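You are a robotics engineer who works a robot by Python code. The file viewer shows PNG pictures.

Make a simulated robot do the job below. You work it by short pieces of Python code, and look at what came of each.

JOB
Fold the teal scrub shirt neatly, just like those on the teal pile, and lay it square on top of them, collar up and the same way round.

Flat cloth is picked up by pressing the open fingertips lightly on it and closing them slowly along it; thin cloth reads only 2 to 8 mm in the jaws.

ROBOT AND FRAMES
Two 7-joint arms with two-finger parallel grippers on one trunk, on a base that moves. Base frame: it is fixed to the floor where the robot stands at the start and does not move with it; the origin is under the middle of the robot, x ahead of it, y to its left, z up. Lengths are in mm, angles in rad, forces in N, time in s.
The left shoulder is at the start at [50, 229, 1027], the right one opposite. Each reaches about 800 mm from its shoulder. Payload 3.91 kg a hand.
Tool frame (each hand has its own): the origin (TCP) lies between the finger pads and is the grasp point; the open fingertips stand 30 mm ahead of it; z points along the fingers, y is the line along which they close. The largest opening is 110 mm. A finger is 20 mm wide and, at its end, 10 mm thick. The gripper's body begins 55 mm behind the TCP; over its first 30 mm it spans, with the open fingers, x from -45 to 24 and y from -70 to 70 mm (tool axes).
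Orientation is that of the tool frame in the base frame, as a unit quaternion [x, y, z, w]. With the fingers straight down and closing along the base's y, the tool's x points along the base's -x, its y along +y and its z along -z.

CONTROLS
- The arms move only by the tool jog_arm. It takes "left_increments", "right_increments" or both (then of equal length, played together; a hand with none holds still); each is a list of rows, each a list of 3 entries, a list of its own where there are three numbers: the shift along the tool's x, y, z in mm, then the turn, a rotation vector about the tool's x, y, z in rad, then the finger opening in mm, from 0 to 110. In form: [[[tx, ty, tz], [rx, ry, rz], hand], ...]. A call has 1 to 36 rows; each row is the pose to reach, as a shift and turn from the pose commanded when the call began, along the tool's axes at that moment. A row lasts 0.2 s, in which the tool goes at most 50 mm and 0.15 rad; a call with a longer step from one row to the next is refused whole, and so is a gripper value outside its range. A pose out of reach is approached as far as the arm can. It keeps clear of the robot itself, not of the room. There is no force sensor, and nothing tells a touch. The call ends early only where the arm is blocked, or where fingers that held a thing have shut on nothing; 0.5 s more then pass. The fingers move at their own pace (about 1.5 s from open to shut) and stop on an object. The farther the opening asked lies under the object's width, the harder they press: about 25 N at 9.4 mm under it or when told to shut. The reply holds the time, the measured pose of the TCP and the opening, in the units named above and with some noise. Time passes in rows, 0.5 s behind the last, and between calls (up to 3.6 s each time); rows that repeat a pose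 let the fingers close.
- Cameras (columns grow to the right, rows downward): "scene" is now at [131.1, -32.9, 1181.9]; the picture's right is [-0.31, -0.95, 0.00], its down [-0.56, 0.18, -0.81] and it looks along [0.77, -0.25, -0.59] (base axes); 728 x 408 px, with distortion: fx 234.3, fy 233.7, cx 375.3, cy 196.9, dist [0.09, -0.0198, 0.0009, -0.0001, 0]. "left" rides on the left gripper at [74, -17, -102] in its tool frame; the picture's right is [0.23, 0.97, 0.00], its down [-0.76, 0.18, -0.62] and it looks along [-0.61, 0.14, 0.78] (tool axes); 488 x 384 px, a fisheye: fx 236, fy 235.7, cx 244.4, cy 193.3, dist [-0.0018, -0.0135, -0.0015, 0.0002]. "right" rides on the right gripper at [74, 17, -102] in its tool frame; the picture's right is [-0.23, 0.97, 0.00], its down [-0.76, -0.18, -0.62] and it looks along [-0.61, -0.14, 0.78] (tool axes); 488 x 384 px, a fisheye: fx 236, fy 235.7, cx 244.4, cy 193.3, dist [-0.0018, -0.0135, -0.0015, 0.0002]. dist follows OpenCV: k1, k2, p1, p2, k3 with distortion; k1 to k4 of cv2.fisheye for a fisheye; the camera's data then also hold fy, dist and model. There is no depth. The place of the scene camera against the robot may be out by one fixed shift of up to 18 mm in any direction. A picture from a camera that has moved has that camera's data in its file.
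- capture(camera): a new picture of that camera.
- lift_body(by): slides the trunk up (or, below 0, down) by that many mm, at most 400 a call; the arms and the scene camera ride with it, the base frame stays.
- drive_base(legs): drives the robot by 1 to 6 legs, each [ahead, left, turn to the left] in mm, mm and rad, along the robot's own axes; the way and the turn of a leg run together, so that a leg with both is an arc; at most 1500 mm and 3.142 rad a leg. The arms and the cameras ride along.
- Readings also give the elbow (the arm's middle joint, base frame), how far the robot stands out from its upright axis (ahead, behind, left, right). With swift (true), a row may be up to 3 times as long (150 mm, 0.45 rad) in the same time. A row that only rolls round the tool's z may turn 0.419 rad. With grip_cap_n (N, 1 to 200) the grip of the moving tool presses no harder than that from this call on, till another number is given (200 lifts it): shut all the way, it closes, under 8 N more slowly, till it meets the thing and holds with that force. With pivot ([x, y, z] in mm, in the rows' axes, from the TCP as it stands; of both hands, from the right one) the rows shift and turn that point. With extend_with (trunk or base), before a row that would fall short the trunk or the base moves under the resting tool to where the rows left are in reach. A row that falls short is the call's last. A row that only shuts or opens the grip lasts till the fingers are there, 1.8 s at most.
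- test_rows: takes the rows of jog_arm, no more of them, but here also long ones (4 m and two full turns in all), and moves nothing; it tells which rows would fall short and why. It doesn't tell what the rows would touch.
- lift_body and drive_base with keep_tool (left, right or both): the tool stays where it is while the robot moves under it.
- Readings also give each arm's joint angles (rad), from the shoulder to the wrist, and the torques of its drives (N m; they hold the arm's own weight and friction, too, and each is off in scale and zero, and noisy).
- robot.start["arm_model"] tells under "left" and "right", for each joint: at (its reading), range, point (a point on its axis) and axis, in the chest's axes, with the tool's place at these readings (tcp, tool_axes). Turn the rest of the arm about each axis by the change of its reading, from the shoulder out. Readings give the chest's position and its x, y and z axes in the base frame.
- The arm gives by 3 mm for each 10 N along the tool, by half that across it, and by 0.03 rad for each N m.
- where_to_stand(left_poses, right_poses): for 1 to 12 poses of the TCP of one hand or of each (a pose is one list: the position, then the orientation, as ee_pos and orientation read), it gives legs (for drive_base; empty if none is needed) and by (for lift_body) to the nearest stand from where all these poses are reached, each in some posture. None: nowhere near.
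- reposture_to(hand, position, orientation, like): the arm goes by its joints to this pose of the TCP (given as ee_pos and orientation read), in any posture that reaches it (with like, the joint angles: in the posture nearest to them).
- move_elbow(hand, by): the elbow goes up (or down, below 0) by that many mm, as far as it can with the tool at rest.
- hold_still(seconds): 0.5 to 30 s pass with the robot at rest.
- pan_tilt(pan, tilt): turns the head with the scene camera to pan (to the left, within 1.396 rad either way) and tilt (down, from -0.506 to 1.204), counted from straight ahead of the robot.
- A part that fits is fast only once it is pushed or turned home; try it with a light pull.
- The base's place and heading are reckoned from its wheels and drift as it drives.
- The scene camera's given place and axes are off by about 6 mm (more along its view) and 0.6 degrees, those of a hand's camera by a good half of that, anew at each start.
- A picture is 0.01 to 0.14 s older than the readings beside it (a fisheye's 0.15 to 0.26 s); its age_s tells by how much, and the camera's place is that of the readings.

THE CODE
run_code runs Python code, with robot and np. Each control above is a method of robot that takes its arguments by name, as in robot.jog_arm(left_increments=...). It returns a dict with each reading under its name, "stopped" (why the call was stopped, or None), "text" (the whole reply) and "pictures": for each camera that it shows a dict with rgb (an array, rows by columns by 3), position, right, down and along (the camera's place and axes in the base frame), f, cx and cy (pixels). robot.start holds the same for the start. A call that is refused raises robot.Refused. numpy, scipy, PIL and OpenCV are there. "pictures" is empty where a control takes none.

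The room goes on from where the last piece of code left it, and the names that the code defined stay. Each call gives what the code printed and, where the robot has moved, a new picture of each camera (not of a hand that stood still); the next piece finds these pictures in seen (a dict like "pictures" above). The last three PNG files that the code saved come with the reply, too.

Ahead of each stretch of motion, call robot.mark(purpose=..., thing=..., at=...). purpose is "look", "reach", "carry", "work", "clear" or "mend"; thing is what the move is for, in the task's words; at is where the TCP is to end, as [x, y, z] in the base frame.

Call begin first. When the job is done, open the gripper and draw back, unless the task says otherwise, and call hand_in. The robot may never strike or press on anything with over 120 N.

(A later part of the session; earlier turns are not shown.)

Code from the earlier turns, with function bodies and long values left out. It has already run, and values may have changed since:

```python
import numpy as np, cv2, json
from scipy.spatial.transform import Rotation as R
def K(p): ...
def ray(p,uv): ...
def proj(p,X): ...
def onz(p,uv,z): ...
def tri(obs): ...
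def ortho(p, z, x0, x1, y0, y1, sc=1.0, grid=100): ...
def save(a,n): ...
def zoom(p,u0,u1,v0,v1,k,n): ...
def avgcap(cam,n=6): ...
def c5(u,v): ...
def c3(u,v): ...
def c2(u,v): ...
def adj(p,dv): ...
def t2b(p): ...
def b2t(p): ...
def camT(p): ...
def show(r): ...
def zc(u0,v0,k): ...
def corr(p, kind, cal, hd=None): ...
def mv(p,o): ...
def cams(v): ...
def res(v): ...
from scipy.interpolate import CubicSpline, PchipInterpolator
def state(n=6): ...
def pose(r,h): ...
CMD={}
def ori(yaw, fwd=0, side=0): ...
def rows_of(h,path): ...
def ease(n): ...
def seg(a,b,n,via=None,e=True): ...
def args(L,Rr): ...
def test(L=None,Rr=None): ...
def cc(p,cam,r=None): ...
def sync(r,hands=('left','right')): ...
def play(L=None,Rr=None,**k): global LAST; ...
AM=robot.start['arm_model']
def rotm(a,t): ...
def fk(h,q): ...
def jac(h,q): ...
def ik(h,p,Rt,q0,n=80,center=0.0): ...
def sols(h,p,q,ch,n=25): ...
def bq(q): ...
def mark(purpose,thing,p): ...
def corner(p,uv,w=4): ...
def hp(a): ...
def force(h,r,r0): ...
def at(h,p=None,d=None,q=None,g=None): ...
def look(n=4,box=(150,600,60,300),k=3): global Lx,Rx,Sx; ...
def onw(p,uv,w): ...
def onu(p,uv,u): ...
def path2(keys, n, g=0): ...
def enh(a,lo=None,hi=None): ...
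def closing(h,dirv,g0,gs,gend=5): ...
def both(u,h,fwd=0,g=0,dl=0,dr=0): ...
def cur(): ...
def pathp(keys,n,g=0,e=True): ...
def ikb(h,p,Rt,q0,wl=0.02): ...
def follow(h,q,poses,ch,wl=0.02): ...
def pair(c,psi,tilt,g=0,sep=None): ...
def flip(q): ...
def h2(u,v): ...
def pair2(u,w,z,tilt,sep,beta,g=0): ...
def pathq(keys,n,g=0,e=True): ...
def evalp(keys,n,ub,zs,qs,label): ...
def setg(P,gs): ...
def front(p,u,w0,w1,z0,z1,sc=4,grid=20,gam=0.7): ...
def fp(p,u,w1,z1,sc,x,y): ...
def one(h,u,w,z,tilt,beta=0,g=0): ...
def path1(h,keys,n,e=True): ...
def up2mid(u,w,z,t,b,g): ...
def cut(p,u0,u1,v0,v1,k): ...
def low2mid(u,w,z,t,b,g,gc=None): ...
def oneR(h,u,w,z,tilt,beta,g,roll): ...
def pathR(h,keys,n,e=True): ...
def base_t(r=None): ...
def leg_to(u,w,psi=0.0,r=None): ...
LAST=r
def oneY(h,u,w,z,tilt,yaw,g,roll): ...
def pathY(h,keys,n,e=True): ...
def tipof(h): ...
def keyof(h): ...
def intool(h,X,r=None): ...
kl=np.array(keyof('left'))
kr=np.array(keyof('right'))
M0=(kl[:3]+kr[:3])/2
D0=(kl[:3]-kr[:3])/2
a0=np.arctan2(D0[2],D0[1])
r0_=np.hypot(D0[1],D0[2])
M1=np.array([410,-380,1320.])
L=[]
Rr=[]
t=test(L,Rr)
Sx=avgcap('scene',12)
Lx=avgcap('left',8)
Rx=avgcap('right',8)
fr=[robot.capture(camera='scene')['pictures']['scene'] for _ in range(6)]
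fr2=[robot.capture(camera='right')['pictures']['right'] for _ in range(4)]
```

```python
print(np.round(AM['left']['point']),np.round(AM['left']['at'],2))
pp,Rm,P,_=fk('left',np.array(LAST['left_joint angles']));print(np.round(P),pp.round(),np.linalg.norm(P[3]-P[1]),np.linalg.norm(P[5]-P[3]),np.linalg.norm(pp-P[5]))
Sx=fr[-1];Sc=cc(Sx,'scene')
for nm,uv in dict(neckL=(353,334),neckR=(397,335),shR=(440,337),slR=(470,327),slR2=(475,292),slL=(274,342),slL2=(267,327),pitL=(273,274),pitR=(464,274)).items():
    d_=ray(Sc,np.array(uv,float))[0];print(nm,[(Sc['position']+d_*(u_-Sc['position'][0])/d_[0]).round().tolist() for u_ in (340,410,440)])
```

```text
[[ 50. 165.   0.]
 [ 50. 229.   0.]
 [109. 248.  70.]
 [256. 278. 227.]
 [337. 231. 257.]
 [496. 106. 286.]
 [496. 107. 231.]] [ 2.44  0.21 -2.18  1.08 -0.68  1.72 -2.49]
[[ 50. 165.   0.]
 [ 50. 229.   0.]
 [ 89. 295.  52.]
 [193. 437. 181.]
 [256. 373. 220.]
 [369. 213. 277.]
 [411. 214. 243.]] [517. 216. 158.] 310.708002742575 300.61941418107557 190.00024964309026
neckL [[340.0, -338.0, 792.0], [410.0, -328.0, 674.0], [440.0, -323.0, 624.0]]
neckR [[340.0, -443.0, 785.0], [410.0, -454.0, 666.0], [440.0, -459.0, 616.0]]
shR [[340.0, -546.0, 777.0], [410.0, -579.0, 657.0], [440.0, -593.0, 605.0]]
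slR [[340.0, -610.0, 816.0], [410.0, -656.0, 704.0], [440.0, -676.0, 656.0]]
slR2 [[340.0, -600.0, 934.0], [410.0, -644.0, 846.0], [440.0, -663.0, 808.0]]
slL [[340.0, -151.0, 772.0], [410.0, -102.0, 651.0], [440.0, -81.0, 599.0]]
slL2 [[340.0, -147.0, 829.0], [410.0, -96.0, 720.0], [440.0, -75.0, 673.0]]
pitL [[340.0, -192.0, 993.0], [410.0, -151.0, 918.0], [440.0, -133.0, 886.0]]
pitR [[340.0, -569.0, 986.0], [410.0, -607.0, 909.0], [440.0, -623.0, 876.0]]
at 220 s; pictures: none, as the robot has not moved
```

```python
def segd(a,b,c,d):
    s=np.linspace(0,1,7)[:,None];A=a+(b-a)*s;B=c+(d-c)*s
    return np.linalg.norm(A[:,None]-B[None],axis=2).min()
def caps(h,q):
    pp,Rm,P,_=fk(h,q);x,y,z=Rm.T;cy=-17 if h=='left' else 17
    return [(P[1],P[3],55),(P[3],P[5],45),(P[5],pp-z*75,48),(pp-z*70-y*55-x*10,pp-z*70+y*55-x*10,32),(pp-z*55,pp+z*25,14),(pp-z*110+x*74+y*cy,pp-z*110+x*74+y*cy,24)]
def chestd(c):
    s=np.linspace(0,1,7)[:,None];A=c[0]+(c[1]-c[0])*s
    return (np.sqrt((A[:,0]/1.0)**2+(A[:,1]*175/185)**2+np.maximum(0,np.abs(A[:,2]+50)-180)**2)-175).min()-c[2]
def sim(stand,L,Rr,qs,label='',pr=True):
    u,w,ps,z=stand;Rz=R.from_euler('z',-ps);ch=np.array([u,w,z]);rg={h:np.array(AM[h]['range']) for h in qs}
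    qs={h:np.array(v,float) for h,v in qs.items()};err=0;mg=(9,);dmin=999;cmin=999;zmin=9999;q4=9
    for i in range(len(L)):
        for h,p in(('left',L[i]),('right',Rr[i])):
            for _ in range(3 if i==0 else 1):
                q,e,m,el=ikb(h,Rz.apply(p[0]-ch),(Rz*p[1]).as_matrix(),qs[h]);qs[h]=q
            err=max(err,e);q4=min(q4,q[3])
            if m.min()<mg[0]: mg=(round(m.min(),2),h[0],int(m.argmin()+1),i)
        A,B=caps('left',qs['left']),caps('right',qs['right'])
        dmin=min(dmin,min(segd(a[0],a[1],b[0],b[1])-a[2]-b[2] for a in A for b in B))
        cmin=min(cmin,min(chestd(c) for c in A[1:]+B[1:]))
        zmin=min(zmin,min(min(c[0][2],c[1][2])-c[2]+z for c in A[:4]+A[5:]+B[:4]+B[5:]))
    if pr: print(f'{label} err {err:.0f} mg {mg} q4min {q4:.2f} arms {dmin:.0f} chest {cmin:.0f} zmin {zmin:.0f}',qs['left'].round(1).tolist(),qs['right'].round(1).tolist())
    return qs,err,mg,q4,dmin,cmin,zmin
def pair3(u,w,z,psi,sep,tL,bL,tR,bR,g=0):
    Rz=R.from_euler('z',psi);out=[]
    for s,dz,yw,t_,b_ in((1,0,np.pi/2,tL,bL),(-1,7.3,-np.pi/2,tR,bR)):
        q=Rz*ori(yw,t_)*R.from_euler('y',b_);tip=np.array([u,w,z+dz])+Rz.apply([0,s*sep/2,0]);out.append([tip-q.apply([0,0,30]),q,g])
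    return out
def path3(keys,n,g=0,e=True):
    Kk=np.array(keys,float);d=np.r_[0,np.cumsum(np.linalg.norm(np.diff(Kk*[1,1,1,330,0.5,200,200,200,200],axis=0),axis=1)+1e-6)];d/=d[-1]
    f=PchipInterpolator(d,Kk);P=[pair3(*f(t),g=g) for t in (ease(n) if e else np.arange(1,n+1)/n)]
    return [p[0] for p in P],[p[1] for p in P]
qs0={h:np.array(LAST[h+'_joint angles']) for h in('left','right')}
hp=-np.pi/2;UC=850
for ps,ub in((-0.5,345),(-0.7,325),(-0.9,300)):
  for d0,d1 in((100,330),(170,400)):
    # turn of the hands in the robot's own frame, then three strokes
    Rz=R.from_euler('z',ps);m0=np.array([ub,0,0])+Rz.apply([548,0,0])
    qs=sim((ub,0,ps,1280),*path3([(m0[0],m0[1],1420,ps,432,.9,0,.9,0),(UC,-d0,1515,hp,432,.55,-.9,.6,0)],8,e=False),qs0,f'{ps} {d0} turn')[0]
    qs=sim((ub,0,ps,1280),*path3([(UC,-d0,1515,hp,432,.55,-.9,.6,0),(UC,-d1,1270,hp,432,.7,-.7,.6,0)],4,e=False),qs,'   s1')[0]
    qs=sim((ub,0,ps,1200),*path3([(UC,-d1,1270,hp,432,.7,-.7,.6,0),(UC,-d0,1270,hp,432,.3,-.6,.3,0),(UC,-d1,1040,hp,432,.6,-.6,.3,0)],6,e=False),qs,'   s2')[0]
    qs=sim((ub,0,ps,1130),*path3([(UC,-d1,1040,hp,432,.6,-.6,.3,0),(UC,-d0,1040,hp,432,.2,-.5,.1,0),(UC,-d1,812,hp,432,.5,-.55,0,0)],6,e=False),qs,'   s3')[0]
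```

```text
-0.5 100 turn err 58 mg (np.float64(0.0), 'r', 1, 6) q4min 0.89 arms 105 chest -1 zmin 1225 [2.3, 0.5, -1.7, 0.9, -1.7, 1.3, -1.9] [3.0, -0.3, -2.1, 0.9, -0.6, 2.0, 0.3]
   s1 err 0 mg (np.float64(0.0), 'r', 6, 0) q4min 0.59 arms 112 chest 18 zmin 1225 [1.8, 0.0, -1.7, 0.6, -1.8, 0.9, -1.7] [2.6, 0.3, -2.1, 1.9, -1.1, 1.7, 0.7]
   s2 err 0 mg (np.float64(0.22), 'r', 6, 0) q4min 0.52 arms 131 chest 57 zmin 1050 [1.6, 0.0, -1.7, 0.5, -1.8, 0.8, -1.8] [2.2, 0.5, -2.1, 2.0, -1.4, 1.4, 0.8]
   s3 err 22 mg (np.float64(0.1), 'l', 4, 5) q4min 0.13 arms 136 chest 73 zmin 836 [1.3, -0.2, -1.7, 0.1, -1.7, 0.6, -2.1] [1.7, 0.7, -2.0, 1.9, -1.6, 1.2, 0.7]
-0.5 170 turn err 33 mg (np.float64(0.0), 'r', 6, 6) q4min 0.58 arms 93 chest 16 zmin 1225 [2.2, 0.2, -1.7, 0.6, -1.7, 1.2, -2.0] [3.0, -0.2, -2.2, 0.9, -0.6, 2.0, 0.2]
   s1 err 30 mg (np.float64(0.04), 'r', 6, 0) q4min 0.13 arms 105 chest 62 zmin 1225 [1.8, -0.3, -1.7, 0.1, -1.7, 0.8, -1.9] [2.5, 0.5, -2.1, 1.8, -1.3, 1.7, 0.6]
   s2 err 35 mg (np.float64(0.1), 'l', 4, 5) q4min 0.13 arms 118 chest 86 zmin 1047 [1.6, -0.3, -1.8, 0.1, -1.6, 0.7, -2.0] [2.1, 0.7, -2.1, 1.9, -1.4, 1.5, 0.7]
   s3 err 67 mg (np.float64(0.1), 'l', 4, 5) q4min 0.13 arms 160 chest 92 zmin 843 [1.3, -0.2, -1.8, 0.1, -1.7, 0.5, -1.9] [1.7, 0.8, -2.0, 1.8, -1.6, 1.2, 0.5]
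-0.7 100 turn err 60 mg (np.float64(0.0), 'r', 2, 6) q4min 0.77 arms 134 chest -23 zmin 1225 [2.4, 0.7, -1.7, 1.1, -1.8, 1.4, -1.9] [3.0, -0.4, -2.0, 0.8, -0.6, 2.0, 0.2]
   s1 err 7 mg (np.float64(0.0), 'r', 2, 0) q4min 0.84 arms 121 chest -11 zmin 1225 [1.8, 0.4, -1.7, 0.9, -1.9, 0.9, -1.5] [2.5, 0.0, -2.0, 1.6, -1.1, 1.6, 0.5]
   s2 err 0 mg (np.float64(0.11), 'r', 2, 2) q4min 0.88 arms 122 chest 33 zmin 1050 [1.6, 0.4, -1.7, 0.9, -1.9, 0.8, -1.6] [2.1, 0.2, -2.0, 1.7, -1.3, 1.4, 0.7]
   s3 err 0 mg (np.float64(0.25), 'r', 2, 1) q4min 0.45 arms 113 chest 73 zmin 833 [1.3, 0.2, -1.7, 0.5, -1.9, 0.6, -1.8] [1.7, 0.3, -2.0, 1.6, -1.5, 1.2, 0.6]
-0.7 170 turn err 33 mg (np.float64(0.0), 'r', 6, 6) q4min 0.74 arms 124 chest -18 zmin 1225 [2.3, 0.5, -1.7, 0.8, -1.8, 1.3, -1.9] [3.0, -0.4, -2.2, 0.7, -0.6, 2.0, 0.0]
   s1 err 0 mg (np.float64(0.05), 'r', 6, 0) q4min 0.20 arms 114 chest 23 zmin 1225 [1.8, -0.0, -1.6, 0.2, -1.8, 0.8, -1.9] [2.4, 0.2, -2.1, 1.6, -1.3, 1.6, 0.4]
   s2 err 5 mg (np.float64(0.11), 'l', 4, 5) q4min 0.14 arms 141 chest 64 zmin 1049 [1.6, -0.0, -1.7, 0.1, -1.7, 0.7, -2.0] [2.1, 0.3, -2.1, 1.7, -1.4, 1.4, 0.5]
   s3 err 37 mg (np.float64(0.1), 'l', 4, 5) q4min 0.13 arms 161 chest 104 zmin 838 [1.3, -0.0, -1.8, 0.1, -1.7, 0.6, -2.0] [1.7, 0.4, -2.0, 1.5, -1.5, 1.2, 0.4]
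-0.9 100 turn err 91 mg (np.float64(0.0), 'r', 2, 6) q4min 0.76 arms 151 chest -17 zmin 1225 [2.4, 1.0, -1.7, 1.1, -2.0, 1.5, -2.0] [2.9, -0.4, -1.6, 0.8, -0.9, 2.0, 0.2]
   s1 err 47 mg (np.float64(0.0), 'r', 2, 0) q4min 0.86 arms 136 chest 4 zmin 1225 [1.9, 0.8, -1.7, 1.1, -2.0, 1.0, -1.5] [2.3, -0.2, -1.9, 1.3, -1.3, 1.7, 0.4]
   s2 err 28 mg (np.float64(0.0), 'r', 2, 0) q4min 0.95 arms 111 chest 18 zmin 1050 [1.6, 0.8, -1.7, 1.1, -2.0, 0.8, -1.5] [2.0, -0.1, -1.9, 1.4, -1.4, 1.5, 0.5]
   s3 err 0 mg (np.float64(0.01), 'r', 2, 2) q4min 0.78 arms 83 chest 62 zmin 833 [1.3, 0.6, -1.7, 0.8, -2.0, 0.6, -1.6] [1.6, 0.0, -1.8, 1.3, -1.5, 1.3, 0.4]
-0.9 170 turn err 66 mg (np.float64(0.0), 'r', 2, 6) q4min 0.67 arms 145 chest -7 zmin 1225 [2.4, 0.8, -1.7, 1.0, -1.9, 1.4, -1.9] [2.8, -0.4, -1.7, 0.7, -1.0, 2.0, 0.1]
   s1 err 24 mg (np.float64(0.0), 'r', 2, 0) q4min 0.73 arms 126 chest 14 zmin 1225 [1.8, 0.5, -1.7, 0.7, -1.9, 0.9, -1.6] [2.3, -0.1, -2.0, 1.2, -1.3, 1.6, 0.3]
   s2 err 0 mg (np.float64(0.0), 'r', 2, 2) q4min 0.68 arms 137 chest 29 zmin 1050 [1.6, 0.5, -1.7, 0.7, -1.9, 0.8, -1.7] [2.0, -0.0, -2.0, 1.3, -1.3, 1.4, 0.3]
   s3 err 11 mg (np.float64(0.1), 'l', 4, 5) q4min 0.14 arms 134 chest 94 zmin 835 [1.3, 0.2, -1.7, 0.1, -1.6, 0.6, -2.1] [1.6, 0.1, -1.9, 1.1, -1.4, 1.3, 0.2]
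at 220 s; pictures: none, as the robot has not moved
```

```python
import itertools,time as _t
def best(h,stand,tipf,q0,grid,top=4):
    u,w,ps,z=stand;Rz=R.from_euler('z',-ps);ch=np.array([u,w,z]);out=[]
    for a in grid:
        p=tipf(*a);q=np.array(q0,float)
        for _ in range(2): q,e,m,el=ikb(h,Rz.apply(p[0]-ch),(Rz*p[1]).as_matrix(),q)
        m[3]=min(q[3]-0.45,2.51-q[3]);cd=min(chestd(c) for c in caps(h,q)[1:])
        out.append((round(min(m.min(),cd/150)-e/30,2),a,q.round(1).tolist(),round(cd)))
    out.sort(key=lambda x:-x[0]);return out[:top]
for ps,ub,d0 in((-0.6,335,120),(-0.6,335,200),(-0.6,280,160)):
    print(ps,ub,d0)
    for o in best('right',(ub,0,ps,1280),lambda t_,b_:pair3(UC,-d0,1510,hp,432,0,0,t_,b_)[1],qs0['right'],list(itertools.product((0.6,0.9,1.2,1.5),(-0.3,0,0.3,0.6,0.9)))): print('  R',o)
    for o in best('left',(ub,0,ps,1280),lambda t_,b_:pair3(UC,-d0,1510,hp,432,t_,b_,0,0)[0],qs0['left'],list(itertools.product((0.6,0.9,1.2),(-0.3,-0.6,-0.9))),3): print('  L',o)
```

```text
-0.6 335 120
  R (np.float64(0.2), (0.6, 0.9), [2.7, 0.1, -1.3, 1.6, -1.5, 1.7, 0.7], 30)
  R (np.float64(0.17), (0.6, 0.6), [2.8, -0.0, -1.5, 1.3, -1.2, 1.8, 0.6], 46)
  R (np.float64(0.11), (0.9, 0.6), [2.8, -0.1, -1.5, 1.4, -1.3, 1.9, 0.5], 16)
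  R (np.float64(0.02), (0.6, 0.3), [2.9, -0.2, -1.8, 0.9, -0.9, 2.0, 0.3], 15)
  L (np.float64(0.67), (1.2, -0.6), [2.2, 0.8, -1.6, 1.1, -1.4, 0.9, -1.8], 262)
  L (np.float64(0.66), (1.2, -0.9), [2.3, 0.8, -1.8, 1.3, -1.9, 0.8, -1.2], 255)
  L (np.float64(0.64), (0.9, -0.9), [2.3, 0.7, -1.8, 1.2, -1.7, 1.0, -1.6], 239)
-0.6 335 200
  R (np.float64(0.35), (0.6, 0.9), [2.6, 0.3, -1.4, 1.8, -1.5, 1.6, 0.6], 59)
  R (np.float64(0.23), (0.6, 0.6), [2.7, 0.2, -1.5, 1.5, -1.3, 1.8, 0.5], 80)
  R (np.float64(0.18), (0.9, 0.6), [2.8, 0.1, -1.6, 1.5, -1.4, 1.8, 0.4], 47)
  R (np.float64(0.17), (0.9, 0.9), [2.7, 0.3, -1.4, 1.8, -1.6, 1.7, 0.5], 25)
  L (np.float64(0.71), (1.2, -0.9), [2.3, 0.6, -1.8, 1.2, -1.9, 0.8, -1.1], 232)
  L (np.float64(0.5), (0.9, -0.9), [2.3, 0.5, -1.8, 1.0, -1.7, 1.0, -1.5], 213)
  L (np.float64(0.5), (1.2, -0.6), [2.1, 0.6, -1.6, 1.0, -1.4, 0.8, -1.7], 242)
-0.6 280 160
  R (np.float64(0.37), (0.6, 0.9), [2.6, 0.1, -1.4, 1.6, -1.5, 1.6, 0.6], 64)
  R (np.float64(0.26), (0.9, 0.9), [2.6, 0.1, -1.4, 1.6, -1.7, 1.7, 0.5], 39)
  R (np.float64(0.25), (0.6, 0.6), [2.7, -0.0, -1.6, 1.2, -1.3, 1.7, 0.4], 65)
  R (np.float64(0.21), (0.9, 0.6), [2.8, -0.1, -1.6, 1.3, -1.4, 1.8, 0.4], 40)
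  L (np.float64(0.52), (1.2, -0.9), [2.2, 0.6, -1.8, 1.0, -1.7, 0.7, -1.4], 239)
  L (np.float64(0.28), (0.9, -0.9), [2.2, 0.5, -1.8, 0.7, -1.6, 0.9, -1.8], 219)
  L (np.float64(0.17), (1.2, -0.6), [2.1, 0.6, -1.5, 0.6, -1.3, 0.9, -2.1], 238)
at 220 s; pictures: none, as the robot has not moved
```

```python
print('left leg foot',onz(Sc,np.array([182.,394.]),0).round(),'right',onz(Sc,np.array([533.,394.]),0).round())
print('corners',[onz(Sc,np.array(uv,float),799).round().tolist() for uv in ((54,277),(637,273),(214,174),(508,172))])
print('pile',[onz(Sc,np.array(uv,float),846).round().tolist() for uv in ((493,224),(574,226),(465,185),(523,185))])
ps,ub=-0.6,330
Rz=R.from_euler('z',ps);m0=np.array([ub,0,0])+Rz.apply([548,0,0])
kA=(UC,-210,1510,hp,434,.85,-.7,.6,.7)
qs=sim((ub,0,ps,1280),*path3([(m0[0],m0[1],1420,ps,432,.9,0,.9,0),kA],8,e=False),qs0,'turn')[0]
kB=(UC,-320,1350,hp,434,.75,-.7,.5,.55)
qs=sim((ub,0,ps,1280),*path3([kA,kB],4,e=False),qs,'s1')[0]
kC=(UC,-320,1230,hp,434,.65,-.7,.4,.45)
qs=sim((ub,0,ps,1280),*path3([kB,kC],4,e=False),qs,'s2')[0]
kC2=(UC,-320,1040,hp,434,.65,-.7,.4,.45);kD=(UC,-300,812,hp,434,.4,-.55,.0,.15)
for zc__ in (1130,1090):
    sim((ub,0,ps,zc__),*path3([kC2,kD],5,e=False),qs,'s4')
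```

```text
left leg foot [[579. 494.   0.]] right [[  548. -1114.     0.]]
corners [[[541.0, 524.0, 799.0]], [[522.0, -1155.0, 799.0]], [[1268.0, 504.0, 799.0]], [[1263.0, -1165.0, 799.0]]]
pile [[[697.0, -819.0, 846.0]], [[686.0, -1084.0, 846.0]], [[1011.0, -829.0, 846.0]], [[1004.0, -1091.0, 846.0]]]
turn err 0 mg (np.float64(0.28), 'r', 6, 7) q4min 0.56 arms 212 chest 82 zmin 1225 [2.2, 0.3, -1.5, 0.6, -1.6, 1.1, -2.0] [2.7, 0.3, -1.5, 1.6, -1.4, 1.7, 0.5]
s1 err 0 mg (np.float64(0.32), 'r', 6, 0) q4min 0.62 arms 219 chest 80 zmin 1225 [1.9, 0.2, -1.6, 0.6, -1.7, 0.9, -1.7] [2.5, 0.6, -1.7, 2.0, -1.5, 1.5, 0.7]
s2 err 0 mg (np.float64(0.37), 'r', 4, 3) q4min 0.70 arms 212 chest 90 zmin 1225 [1.8, 0.3, -1.7, 0.8, -1.9, 0.9, -1.6] [2.3, 0.6, -1.8, 2.1, -1.6, 1.4, 0.9]
s4 err 1 mg (np.float64(0.13), 'l', 4, 4) q4min 0.16 arms 181 chest 110 zmin 842 [1.3, -0.0, -1.6, 0.2, -1.8, 0.7, -2.1] [1.6, 0.6, -1.9, 1.9, -1.8, 1.2, 0.8]
s4 err 0 mg (np.float64(0.37), 'r', 4, 0) q4min 0.43 arms 195 chest 110 zmin 842 [1.4, 0.1, -1.7, 0.4, -1.8, 0.8, -1.9] [1.7, 0.6, -1.9, 2.0, -1.7, 1.2, 0.8]
at 220 s; pictures: none, as the robot has not moved
```

```python
ub_,wb_,ps_=base_t()
def probe(lat,z,tilt,yaw=0,x0=340,x1=-60,lat1=None):
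    k=np.array(keyof('left'));lat1=lat if lat1 is None else lat1
    A=pathY('left',[k,(ub_+420,wb_+lat,1000,0.4,yaw*.3,0,0),(ub_+x0,wb_+lat,z,tilt,yaw,0,0)],14,False)
    B=[oneY('left',ub_+x,wb_+l_,z,tilt,yaw,0,0) for x,l_ in zip(np.linspace(x0,x1,21)[1:],np.linspace(lat,lat1,21)[1:])]
    r=robot.test_rows(**args(A+B,None));tx=r['text'];print((lat,z,tilt),tx[:34],'...',tx[tx.find('(row'):][:170])
for lat,z,tl in((0,800,-0.4),(130,800,-0.4),(230,800,-0.4),(130,700,-0.3),(230,700,-0.3),(300,750,-0.2)):
    try: probe(lat,z,tl)
    except Exception as ex: print(ex)
```

```text
(0, 800, -0.4) left hand would fall short: row 25 ... (row 25: the arm would meet the robot's body; short by 6.0 mm and 0.0 rad; no clear posture reaches the last pose from here; it does with the base 200.0 mm ahead and 0.0 
(130, 800, -0.4) left hand would fall short: row 25 ... (row 25: the arm would meet the robot's body; short by 9.0 mm and 0.0 rad; no clear posture reaches the last pose from here; it does with the base 200.0 mm ahead and 0.0 
(230, 800, -0.4) left hand would fall short: row 26 ... (row 26: joint 4 at its end (1 is at the shoulder); short by 15.0 mm and 0.0 rad; no clear posture reaches the last pose from here; it does with the base 200.0 mm ahead a
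(130, 700, -0.3) left hand would fall short: row 23 ... (row 23: the arm would meet the robot's body; short by 16.0 mm and 0.0 rad; no clear posture reaches the last pose from here; it does with the base 200.0 mm ahead and 0.0
(230, 700, -0.3) left hand would fall short: row 28 ... (row 28: the arm would meet the robot's body; short by 8.0 mm and 0.0 rad; no clear posture reaches the last pose from here; it does with the base -71.0 mm ahead and -71.
(300, 750, -0.2) left hand would fall short: row 29 ... (row 29: joint 4 at its end (1 is at the shoulder); short by 10.0 mm and 0.0 rad; another posture of the arm reaches the last pose; with extend_with the robot looks for a
at 220 s; pictures: scene
```

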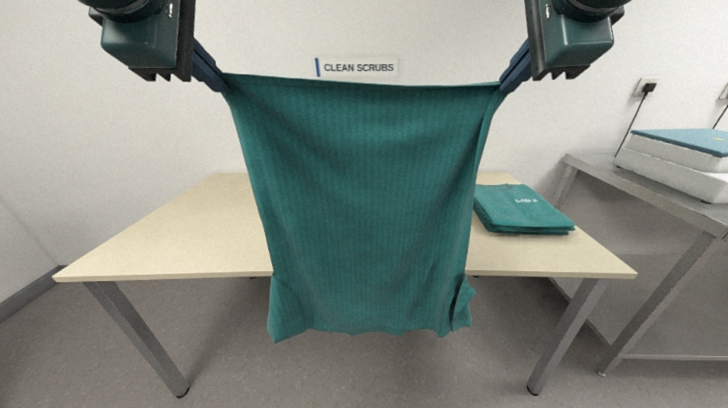

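```python
import re
def probe2(lat,z,tilt,x0=330,x1=30):
    k=np.array(keyof('left'))
    A=pathY('left',[k,(ub_+420,wb_+lat,1000,0.4,0,0,0),(ub_+x0,wb_+lat,z,tilt,0,0,0)],16,False)
    xs=np.linspace(x0,x1,21)[1:];B=[oneY('left',ub_+x,wb_+lat,z,tilt,0,0,0) for x in xs]
    tx=robot.test_rows(**args(A+B,None))['text'];m=re.search(r'\(row (\d+): ([^;]*); short by ([\d.]+)',tx)
    if m:
        i=int(m.group(1))-17;print((lat,z,tilt),'tips stop at',(xs[i]+float(m.group(3))) if i>=0 else ('early',i),m.group(2)[:40])
    else: print((lat,z,tilt),tx[:60])
for lat in (130,200):
    for z in (620,680,730,780,830):
        probe2(lat,z,-0.75)
probe2(40,700,-0.75);probe2(40,780,-0.75)
```

```text
(130, 620, -0.75) tips stop at 174.0 the arm would meet the robot's body
(130, 680, -0.75) tips stop at 174.0 the arm would meet the robot's body
(130, 730, -0.75) tips stop at 174.0 the arm would meet the robot's body
(130, 780, -0.75) tips stop at 117.0 the arm would meet the robot's body
(130, 830, -0.75) tips stop at 118.0 the arm would meet the robot's body
(200, 620, -0.75) tips stop at 175.0 the arm would meet the robot's body
(200, 680, -0.75) tips stop at 175.0 the arm would meet the robot's body
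(200, 730, -0.75) tips stop at 175.0 the arm would meet the robot's body
(200, 780, -0.75) every row is in reach
(200, 830, -0.75) every row is in reach
(40, 700, -0.75) tips stop at 172.0 the arm would meet the robot's body
(40, 780, -0.75) tips stop at 116.0 the arm would meet the robot's body
at 220 s; pictures: scene
```

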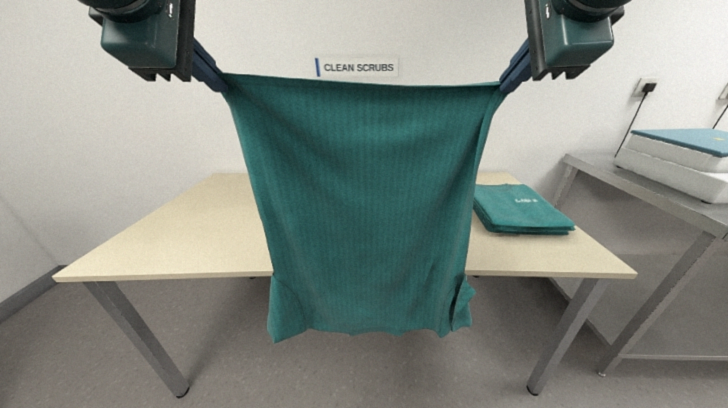

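```python
UC=835
for ps,ub,d0 in((-0.6,325,200),(-0.5,335,200)):
    print(ps,ub,d0)
    for o in best('right',(ub,0,ps,1170),lambda t_,b_:pair3(UC,-d0,1440,hp,432,0,0,t_,b_)[1],qs0['right'],list(itertools.product((0.5,0.8,1.1,1.4),(0.3,0.6,0.9))),3): print('  R',o)
    for o in best('left',(ub,0,ps,1170),lambda t_,b_:pair3(UC,-d0,1440,hp,432,t_,b_,0,0)[0],qs0['left'],list(itertools.product((0.6,0.9,1.2),(-0.6,-0.9))),3): print('  L',o)
ps,ub=-0.6,325
Rz=R.from_euler('z',ps);m0=np.array([ub,0,0])+Rz.apply([548,0,0])
kA=(UC,-210,1440,hp,434,1.0,-.75,.7,.7)
qs=sim((ub,0,ps,1170),*path3([(m0[0],m0[1],1440,ps,432,1.0,0,1.0,0),kA],8,e=False),qs0,'turn')[0]
kB=(UC,-330,1300,hp,434,.85,-.7,.55,.55)
qs=sim((ub,0,ps,1170),*path3([kA,kB],4,e=False),qs,'s1')[0]
kC=(UC,-330,1130,hp,434,.65,-.65,.4,.4)
qs=sim((ub,0,ps,1170),*path3([kB,kC],4,e=False),qs,'s2')[0]
kD=(UC,-290,812,hp,434,.4,-.55,.0,.15)
for zc__ in (1170,1100):
    sim((ub,0,ps,zc__),*path3([kC,kD],5,e=False),qs,'s4')
```

```text
-0.6 325 200
  R (np.float64(0.32), (0.5, 0.9), [2.6, 0.3, -1.3, 1.6, -1.4, 1.7, 0.5], 90)
  R (np.float64(0.29), (0.8, 0.9), [2.7, 0.3, -1.4, 1.7, -1.5, 1.7, 0.4], 64)
  R (np.float64(0.21), (1.1, 0.9), [2.7, 0.3, -1.4, 1.7, -1.7, 1.7, 0.3], 32)
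  L (np.float64(0.58), (1.2, -0.9), [2.3, 0.5, -1.8, 1.0, -1.8, 0.8, -1.3], 220)
  L (np.float64(0.33), (1.2, -0.6), [2.2, 0.5, -1.5, 0.8, -1.4, 0.9, -1.8], 226)
  L (np.float64(0.32), (0.9, -0.9), [2.3, 0.4, -1.8, 0.8, -1.7, 1.0, -1.7], 197)
-0.5 335 200
  R (np.float64(0.28), (0.5, 0.9), [2.7, 0.4, -1.3, 1.6, -1.4, 1.7, 0.6], 83)
  R (np.float64(0.23), (0.8, 0.9), [2.7, 0.4, -1.4, 1.7, -1.5, 1.8, 0.4], 63)
  R (np.float64(0.18), (1.1, 0.9), [2.8, 0.3, -1.4, 1.8, -1.6, 1.8, 0.3], 27)
  L (np.float64(0.49), (1.2, -0.9), [2.3, 0.4, -1.8, 0.9, -1.7, 0.8, -1.3], 203)
  L (np.float64(0.21), (1.2, -0.6), [2.2, 0.4, -1.5, 0.7, -1.3, 0.9, -1.9], 207)
  L (np.float64(0.18), (0.9, -0.9), [2.3, 0.2, -1.7, 0.6, -1.6, 1.0, -1.7], 175)
turn err 0 mg (np.float64(0.22), 'r', 1, 7) q4min 0.66 arms 233 chest 85 zmin 1115 [2.2, 0.4, -1.5, 0.7, -1.7, 1.1, -1.8] [2.7, 0.2, -1.5, 1.4, -1.4, 1.8, 0.4]
s1 err 0 mg (np.float64(0.26), 'r', 6, 0) q4min 0.47 arms 220 chest 90 zmin 1115 [2.0, 0.1, -1.6, 0.5, -1.7, 1.0, -1.8] [2.6, 0.5, -1.7, 1.8, -1.4, 1.6, 0.5]
s2 err 0 mg (np.float64(0.4), 'r', 4, 3) q4min 0.62 arms 213 chest 98 zmin 1115 [1.8, 0.2, -1.7, 0.8, -1.8, 0.9, -1.7] [2.3, 0.6, -1.8, 2.1, -1.5, 1.5, 0.8]
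s4 err 0 mg (np.float64(0.24), 'l', 4, 4) q4min 0.28 arms 189 chest 113 zmin 842 [1.3, 0.0, -1.7, 0.3, -1.8, 0.6, -2.0] [1.5, 0.5, -1.9, 1.9, -1.9, 1.1, 0.9]
s4 err 0 mg (np.float64(0.4), 'r', 4, 2) q4min 0.63 arms 204 chest 115 zmin 842 [1.4, 0.2, -1.7, 0.6, -1.9, 0.8, -1.8] [1.7, 0.6, -1.9, 2.0, -1.7, 1.2, 0.9]
at 220 s; pictures: none, as the robot has not moved
```

```python
Sx=avgcap('scene',6);Lx=avgcap('left',4);Rx=avgcap('right',4);Sc=cc(Sx,'scene');Lc=cc(Lx,'left');Rc=cc(Rx,'right')
save(cut(Sx,255,495,260,355,6),'c.png');save(cut(Rx,20,140,0,170,6),'b.png');save(cut(Lx,360,480,0,170,6),'a.png')
```

```text
at 220 s; pictures: c.png, b.png, a.png
```

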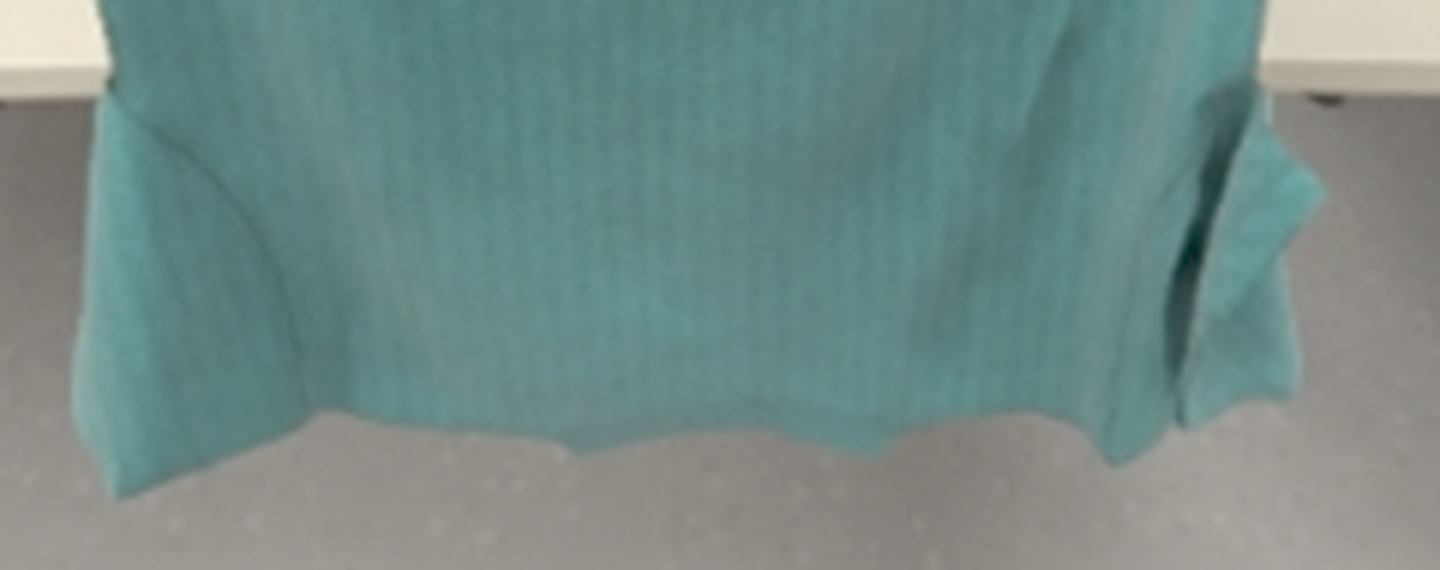

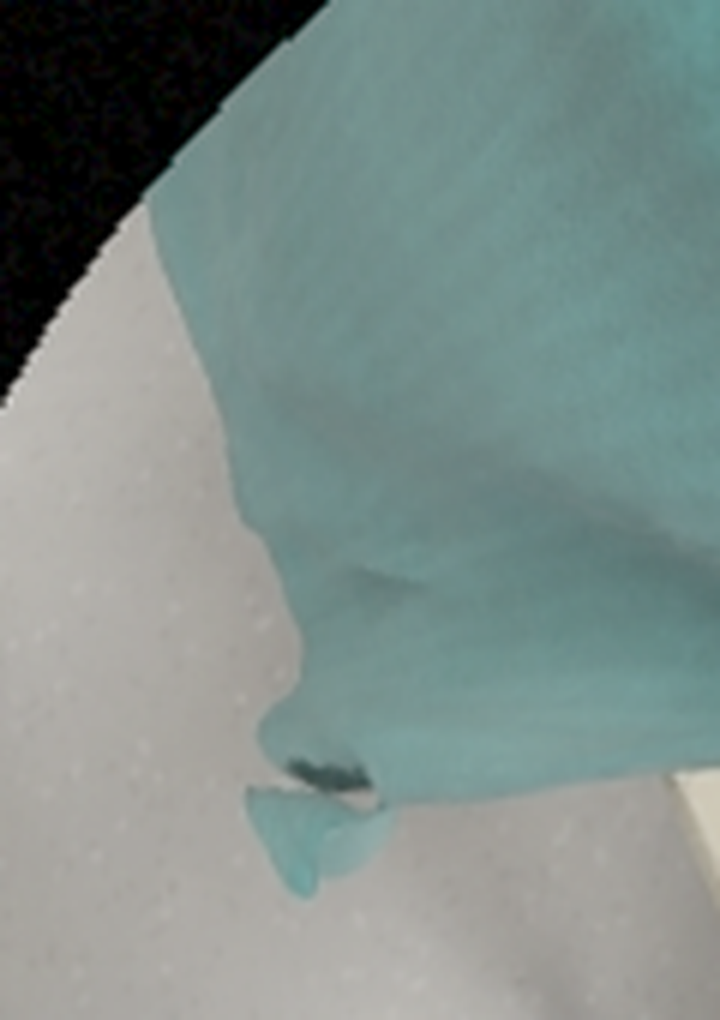

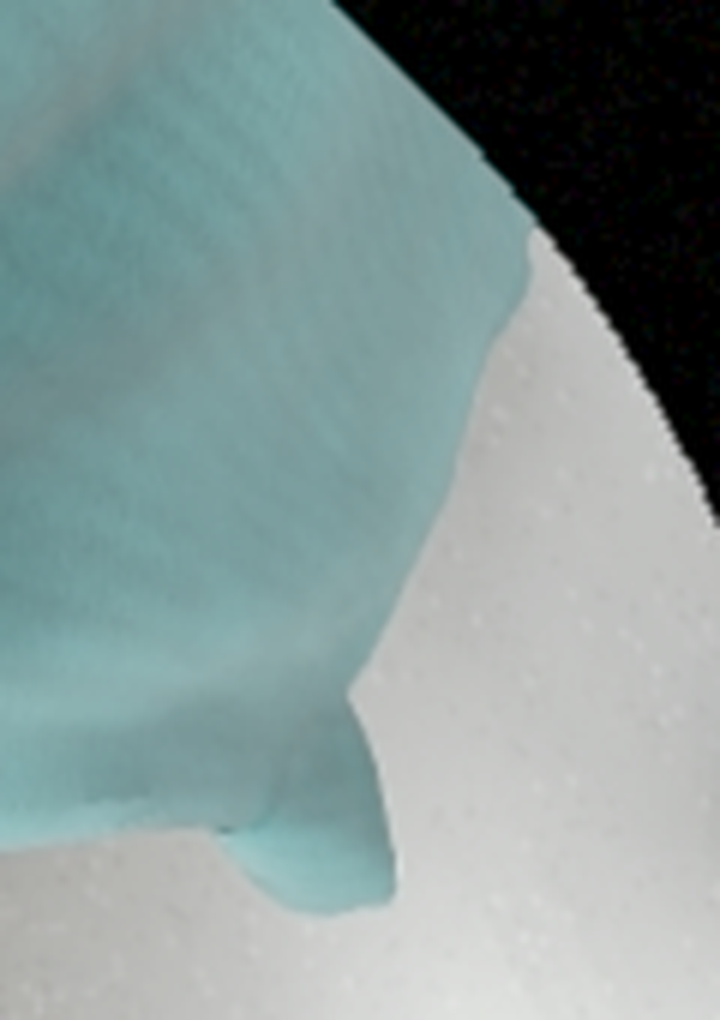

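```python
zS=zc(255,260,6);zR=zc(20,0,6);zL=zc(360,0,6)
for nm,c_,a_,s_ in (('L sleeve tip',Lc,zL(396,902),zS(118,498)),('L shoulder',Lc,zL(348,692),zS(325,410)),('L neck',Lc,zL(528,285),zS(578,458)),('R neck',Rc,zR(243,522),zS(875,457)),('R shoulder',Rc,zR(260,730),zS(1115,465)),('R tip',Rc,zR(248,790),zS(1187,428)),('R b',Rc,zR(312,896),zS(1295,398))):
    X,e=tri([(c_,a_),(Sc,s_)]);print(nm,X.round(),e)
ub_,wb_,ps_=base_t()
def rel(key,stand_from,stand_to):
    # the same key seen from another stand
    u,w,ps=stand_from;d=R.from_euler('z',stand_to[2]-ps).apply([key[0]-u,key[1]-w,0])
    return (stand_to[0]+d[0],stand_to[1]+d[1],key[2],key[3]+stand_to[2]-ps,*key[4:])
kA=(835,-210,1515,hp,434,1.1,-.8,.7,.8)
kA0=rel(kA,(320,0,-0.6),(ub_,wb_,ps_));print(np.round(kA0,2))
k00=(410,-380,1320,0,432,.9,0,.9,0)
mid=(405,-350,1470,-0.3,433,1.05,-.2,.95,.2)
L,Rr=path3([k00,mid,kA0],20)
t=test(L,Rr)
```

```text
L sleeve tip [ 342. -151.  768.] [array([-0. ,  0.3]), array([ 0.3, -0.1])]
L shoulder [ 409. -212.  713.] [array([-0. ,  1.5]), array([ 1.5, -0.7])]
L neck [ 356. -372.  824.] [array([ 7.3, 21.3]), array([ 16.1, -17.5])]
R neck [ 411. -459.  665.] [array([-0.1,  1.8]), array([-1.7, -0.9])]
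R shoulder [ 373. -556.  724.] [array([0., 2.]), array([-2.1, -0.9])]
R tip [ 352. -573.  785.] [array([0.1, 2.1]), array([-2.3, -0.9])]
R b [ 358. -622.  792.] [array([0., 0.]), array([0., 0.])]
[ 407.24 -269.02 1515.     -0.99  434.      1.1    -0.8     0.7     0.8 ]
left hand would fall short: row 20 (row 20: the arm is stretched; short by 6.0 mm and 0.017 rad; the last pose is in reach with the trunk moved by 100.0 mm; with extend_with the robot looks for a place from which the rows are in reach)
at 220 s; pictures: scene
```

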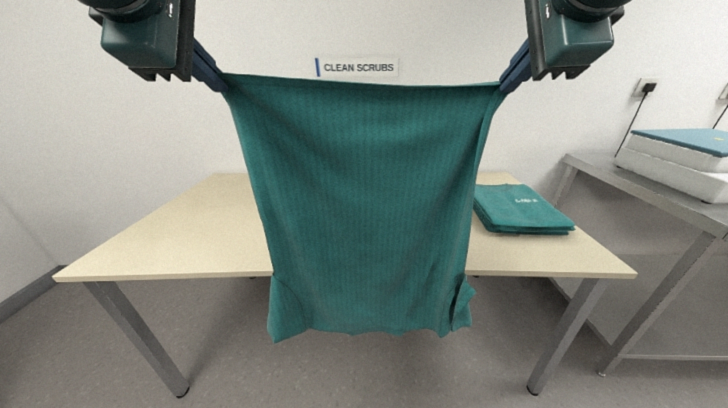

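```python
kA=(835,-205,1492,hp,434,1.15,-.8,.7,.8)
kA0=rel(kA,(320,0,-0.6),(ub_,wb_,ps_))
L,Rr=path3([k00,(405,-350,1455,-0.3,433,1.05,-.2,.95,.2),kA0],22)
t=test(L,Rr)
if 'every row' in t['text']:
    mark('mend','teal scrub shirt',L[-1][0])
    r=play(L,Rr)
```

```text
every row is in reach
stopped None t 224.7 base [-191.3, -354.4, -0.16] chest [-186.0, -350.9, 1178.9] out [720.0, 300.0, 380.0, 340.0]
left [ 556.8 -141.7 1500.3] z [ 0.95 -0.13 -0.28] y [-0.23  0.34 -0.91] w 2.7 q [ 2.28  0.37 -1.65  0.64 -1.54  0.95 -1.67] el [ 146.  -54. 1371.]
right [ 197.3 -384.8 1514.6] z [ 0.85  0.02 -0.53] y [ 0.42 -0.64  0.64] w 4.3 q [ 2.82  0.22 -1.5   1.35 -1.35  1.71  0.28] el [   8. -652. 1471.]
at 225 s; pictures: scene, right, left
```

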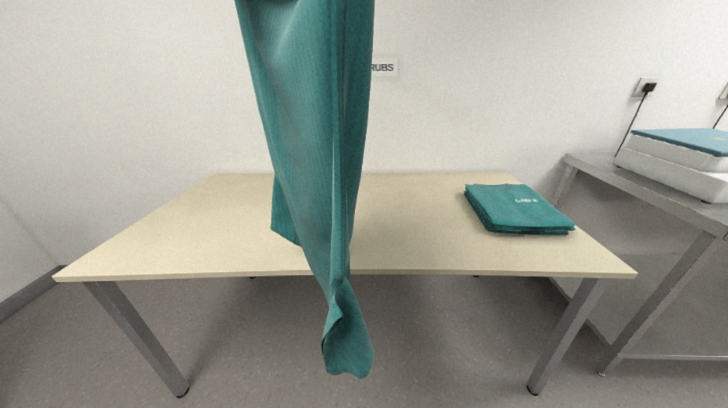

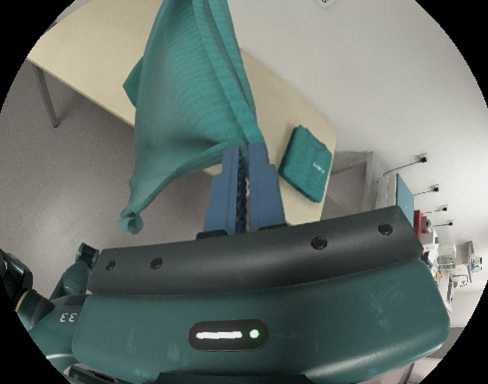

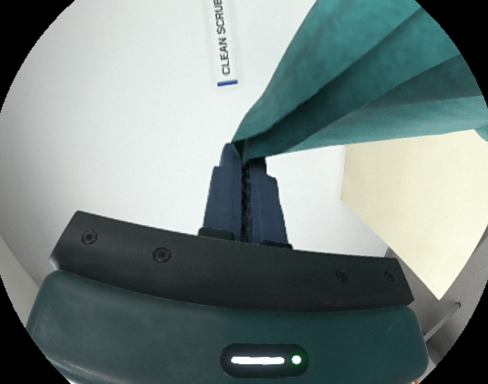

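```python
lg=leg_to(315,280,-0.6);print(lg)
mark('mend','teal scrub shirt',[1030,80,1500])
t0_=LAST['time'];r=robot.drive_base(legs=[lg]);LAST=r;sync(r);show(r);print(base_t(),r['time']-t0_)
CMD['left'][2]=0;CMD['right'][2]=0
print(tipof('left').round(),tipof('right').round())
```

```text
[235.9224686925367, 775.5929335810162, -0.585]
stopped None t 232.2 base [353.6, 238.7, -0.759] chest [352.9, 235.1, 1179.1] out [720.0, 300.0, 380.0, 340.0]
left [1014.2   80.  1500. ] z [ 0.71 -0.65 -0.28] y [ 0.01  0.41 -0.91] w 2.7 q [ 2.28  0.37 -1.65  0.64 -1.54  0.95 -1.67] el [ 727.  386. 1371.]
right [ 580.8   85.  1515.1] z [ 0.71 -0.46 -0.53] y [-0.02 -0.76  0.64] w 4.3 q [ 2.82  0.22 -1.5   1.34 -1.35  1.71  0.27] el [ 272.  -25. 1471.]
(np.float64(315.39894534457613), np.float64(287.28758287738276), -0.614) 7.5
[1035.   61. 1491.] [ 602.   71. 1492.]
at 232 s; pictures: scene, right, left
```

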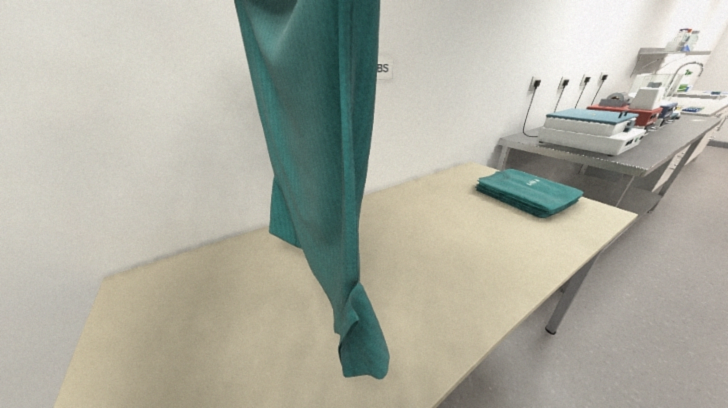

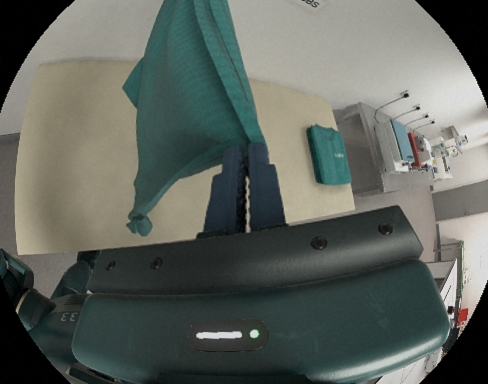

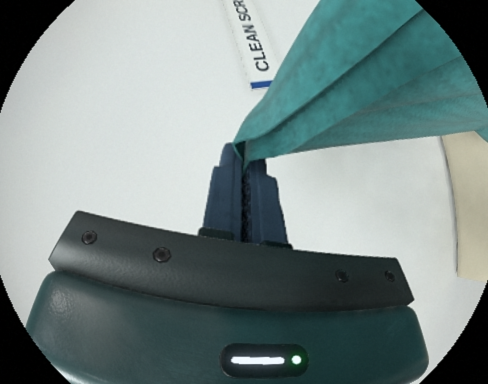

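```python
Sx=avgcap('scene',6);Rx=avgcap('right',6);Sc=cc(Sx,'scene');Rc=cc(Rx,'right')
save(ortho(Rc,803,250,1350,-1250,650,0.65,100),'b.png');save(ortho(Sc,799,400,1350,-1250,650,0.65,100),'c.png')
```

```text
at 235 s; pictures: b.png, c.png
```

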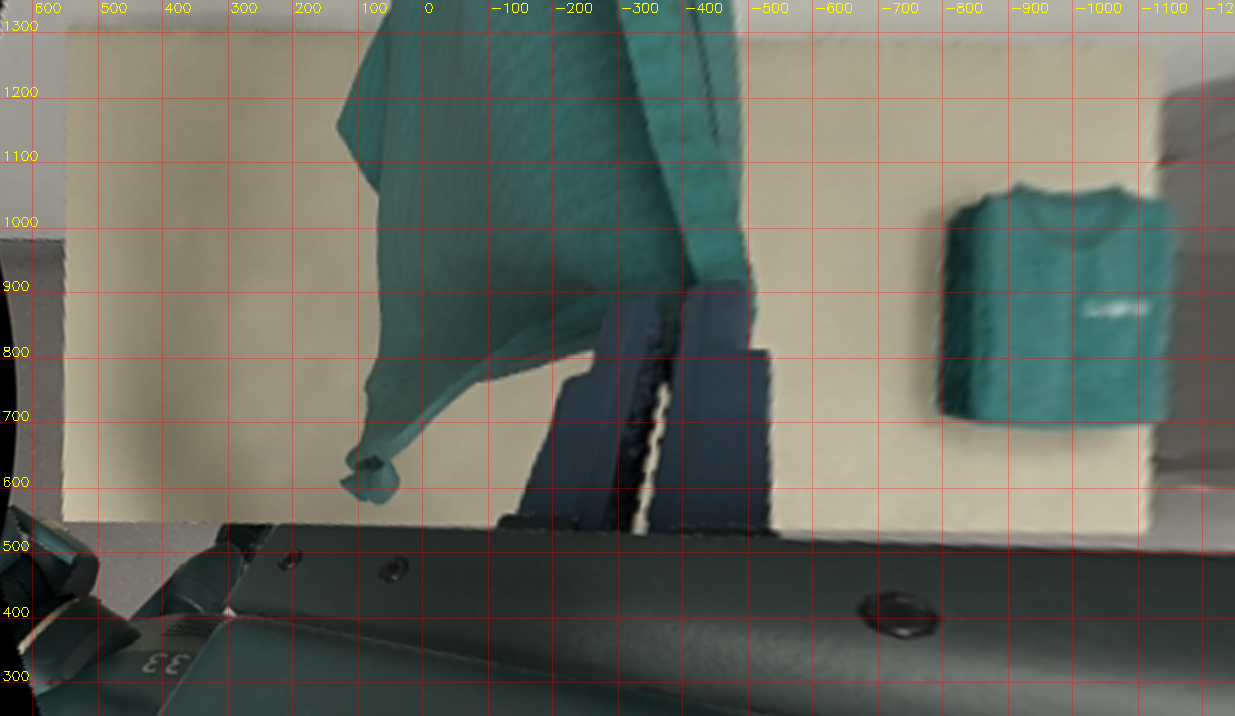

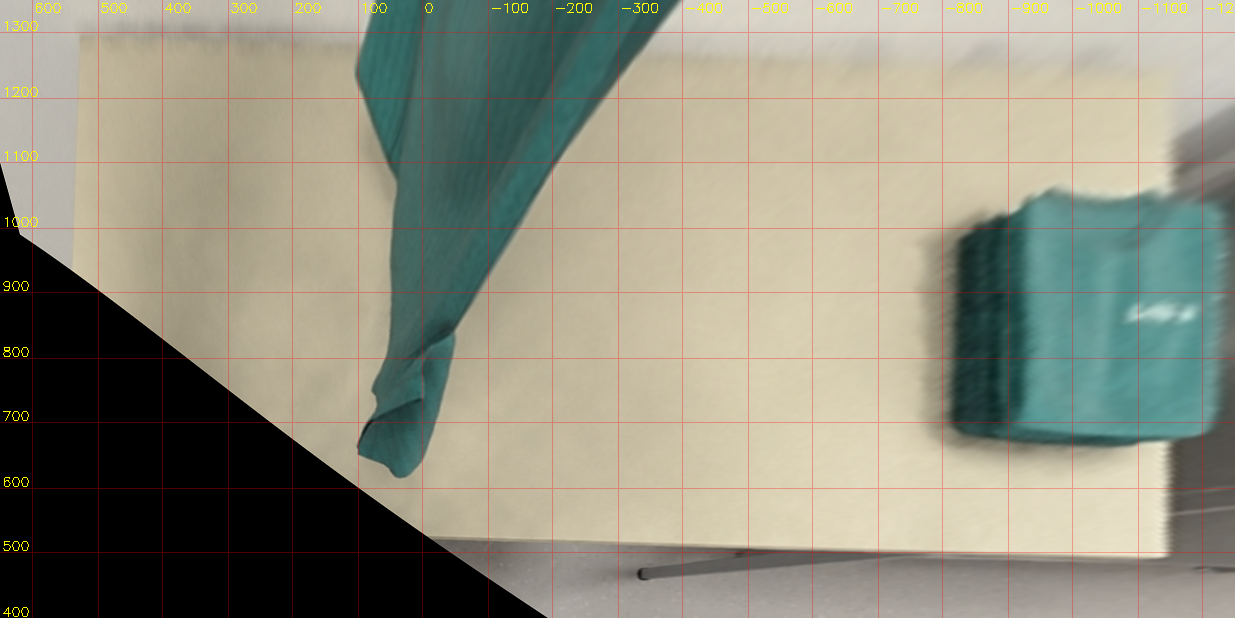

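```python
ub_,wb_,ps_=base_t()
KEY=rel(kA0,(-138.07,-378.42,-0.015),(ub_,wb_,ps_));print(np.round(KEY,2), np.round(pair3(*KEY)[0][0]-CMD['left'][0],1),np.round(pair3(*KEY)[1][0]-CMD['right'][0],1))
k1=(842,-48,1320,hp,436,.95,-.75,.58,.6)
L,Rr=path3([KEY,(830,10,1432,hp,435,1.08,-.78,.65,.7),k1],12)
t=test(L,Rr)
if 'every row' in t['text']:
    mark('mend','teal scrub shirt',L[-1][0])
    r=play(L,Rr);KEY=k1
    Rx=avgcap('right',4);Rc=cc(Rx,'right');save(ortho(Rc,803,450,1300,-400,400,1.2,100),'b.png')
```

```text
[ 827.52   75.19 1492.     -1.58  434.      1.15   -0.8     0.7     0.8 ] [ 9.1 11.5  0.5] [8.4 7.  0.2]
every row is in reach
stopped None t 237.5 base [353.7, 238.7, -0.759] chest [352.7, 235.0, 1179.1] out [800.0, 300.0, 330.0, 420.0]
left [1039.   -30.1 1333. ] z [ 0.68 -0.6  -0.42] y [-0.    0.58 -0.82] w 2.7 q [ 2.01  0.18 -1.72  0.52 -1.61  0.82 -1.68] el [ 738.  306. 1308.]
right [ 606.3  -33.9 1347.7] z [ 0.56 -0.45 -0.69] y [-0.   -0.84  0.55] w 4.3 q [ 2.55  0.51 -1.66  1.81 -1.44  1.57  0.47] el [ 273. -132. 1411.]
at 238 s; pictures: scene, right, left, b.png
```

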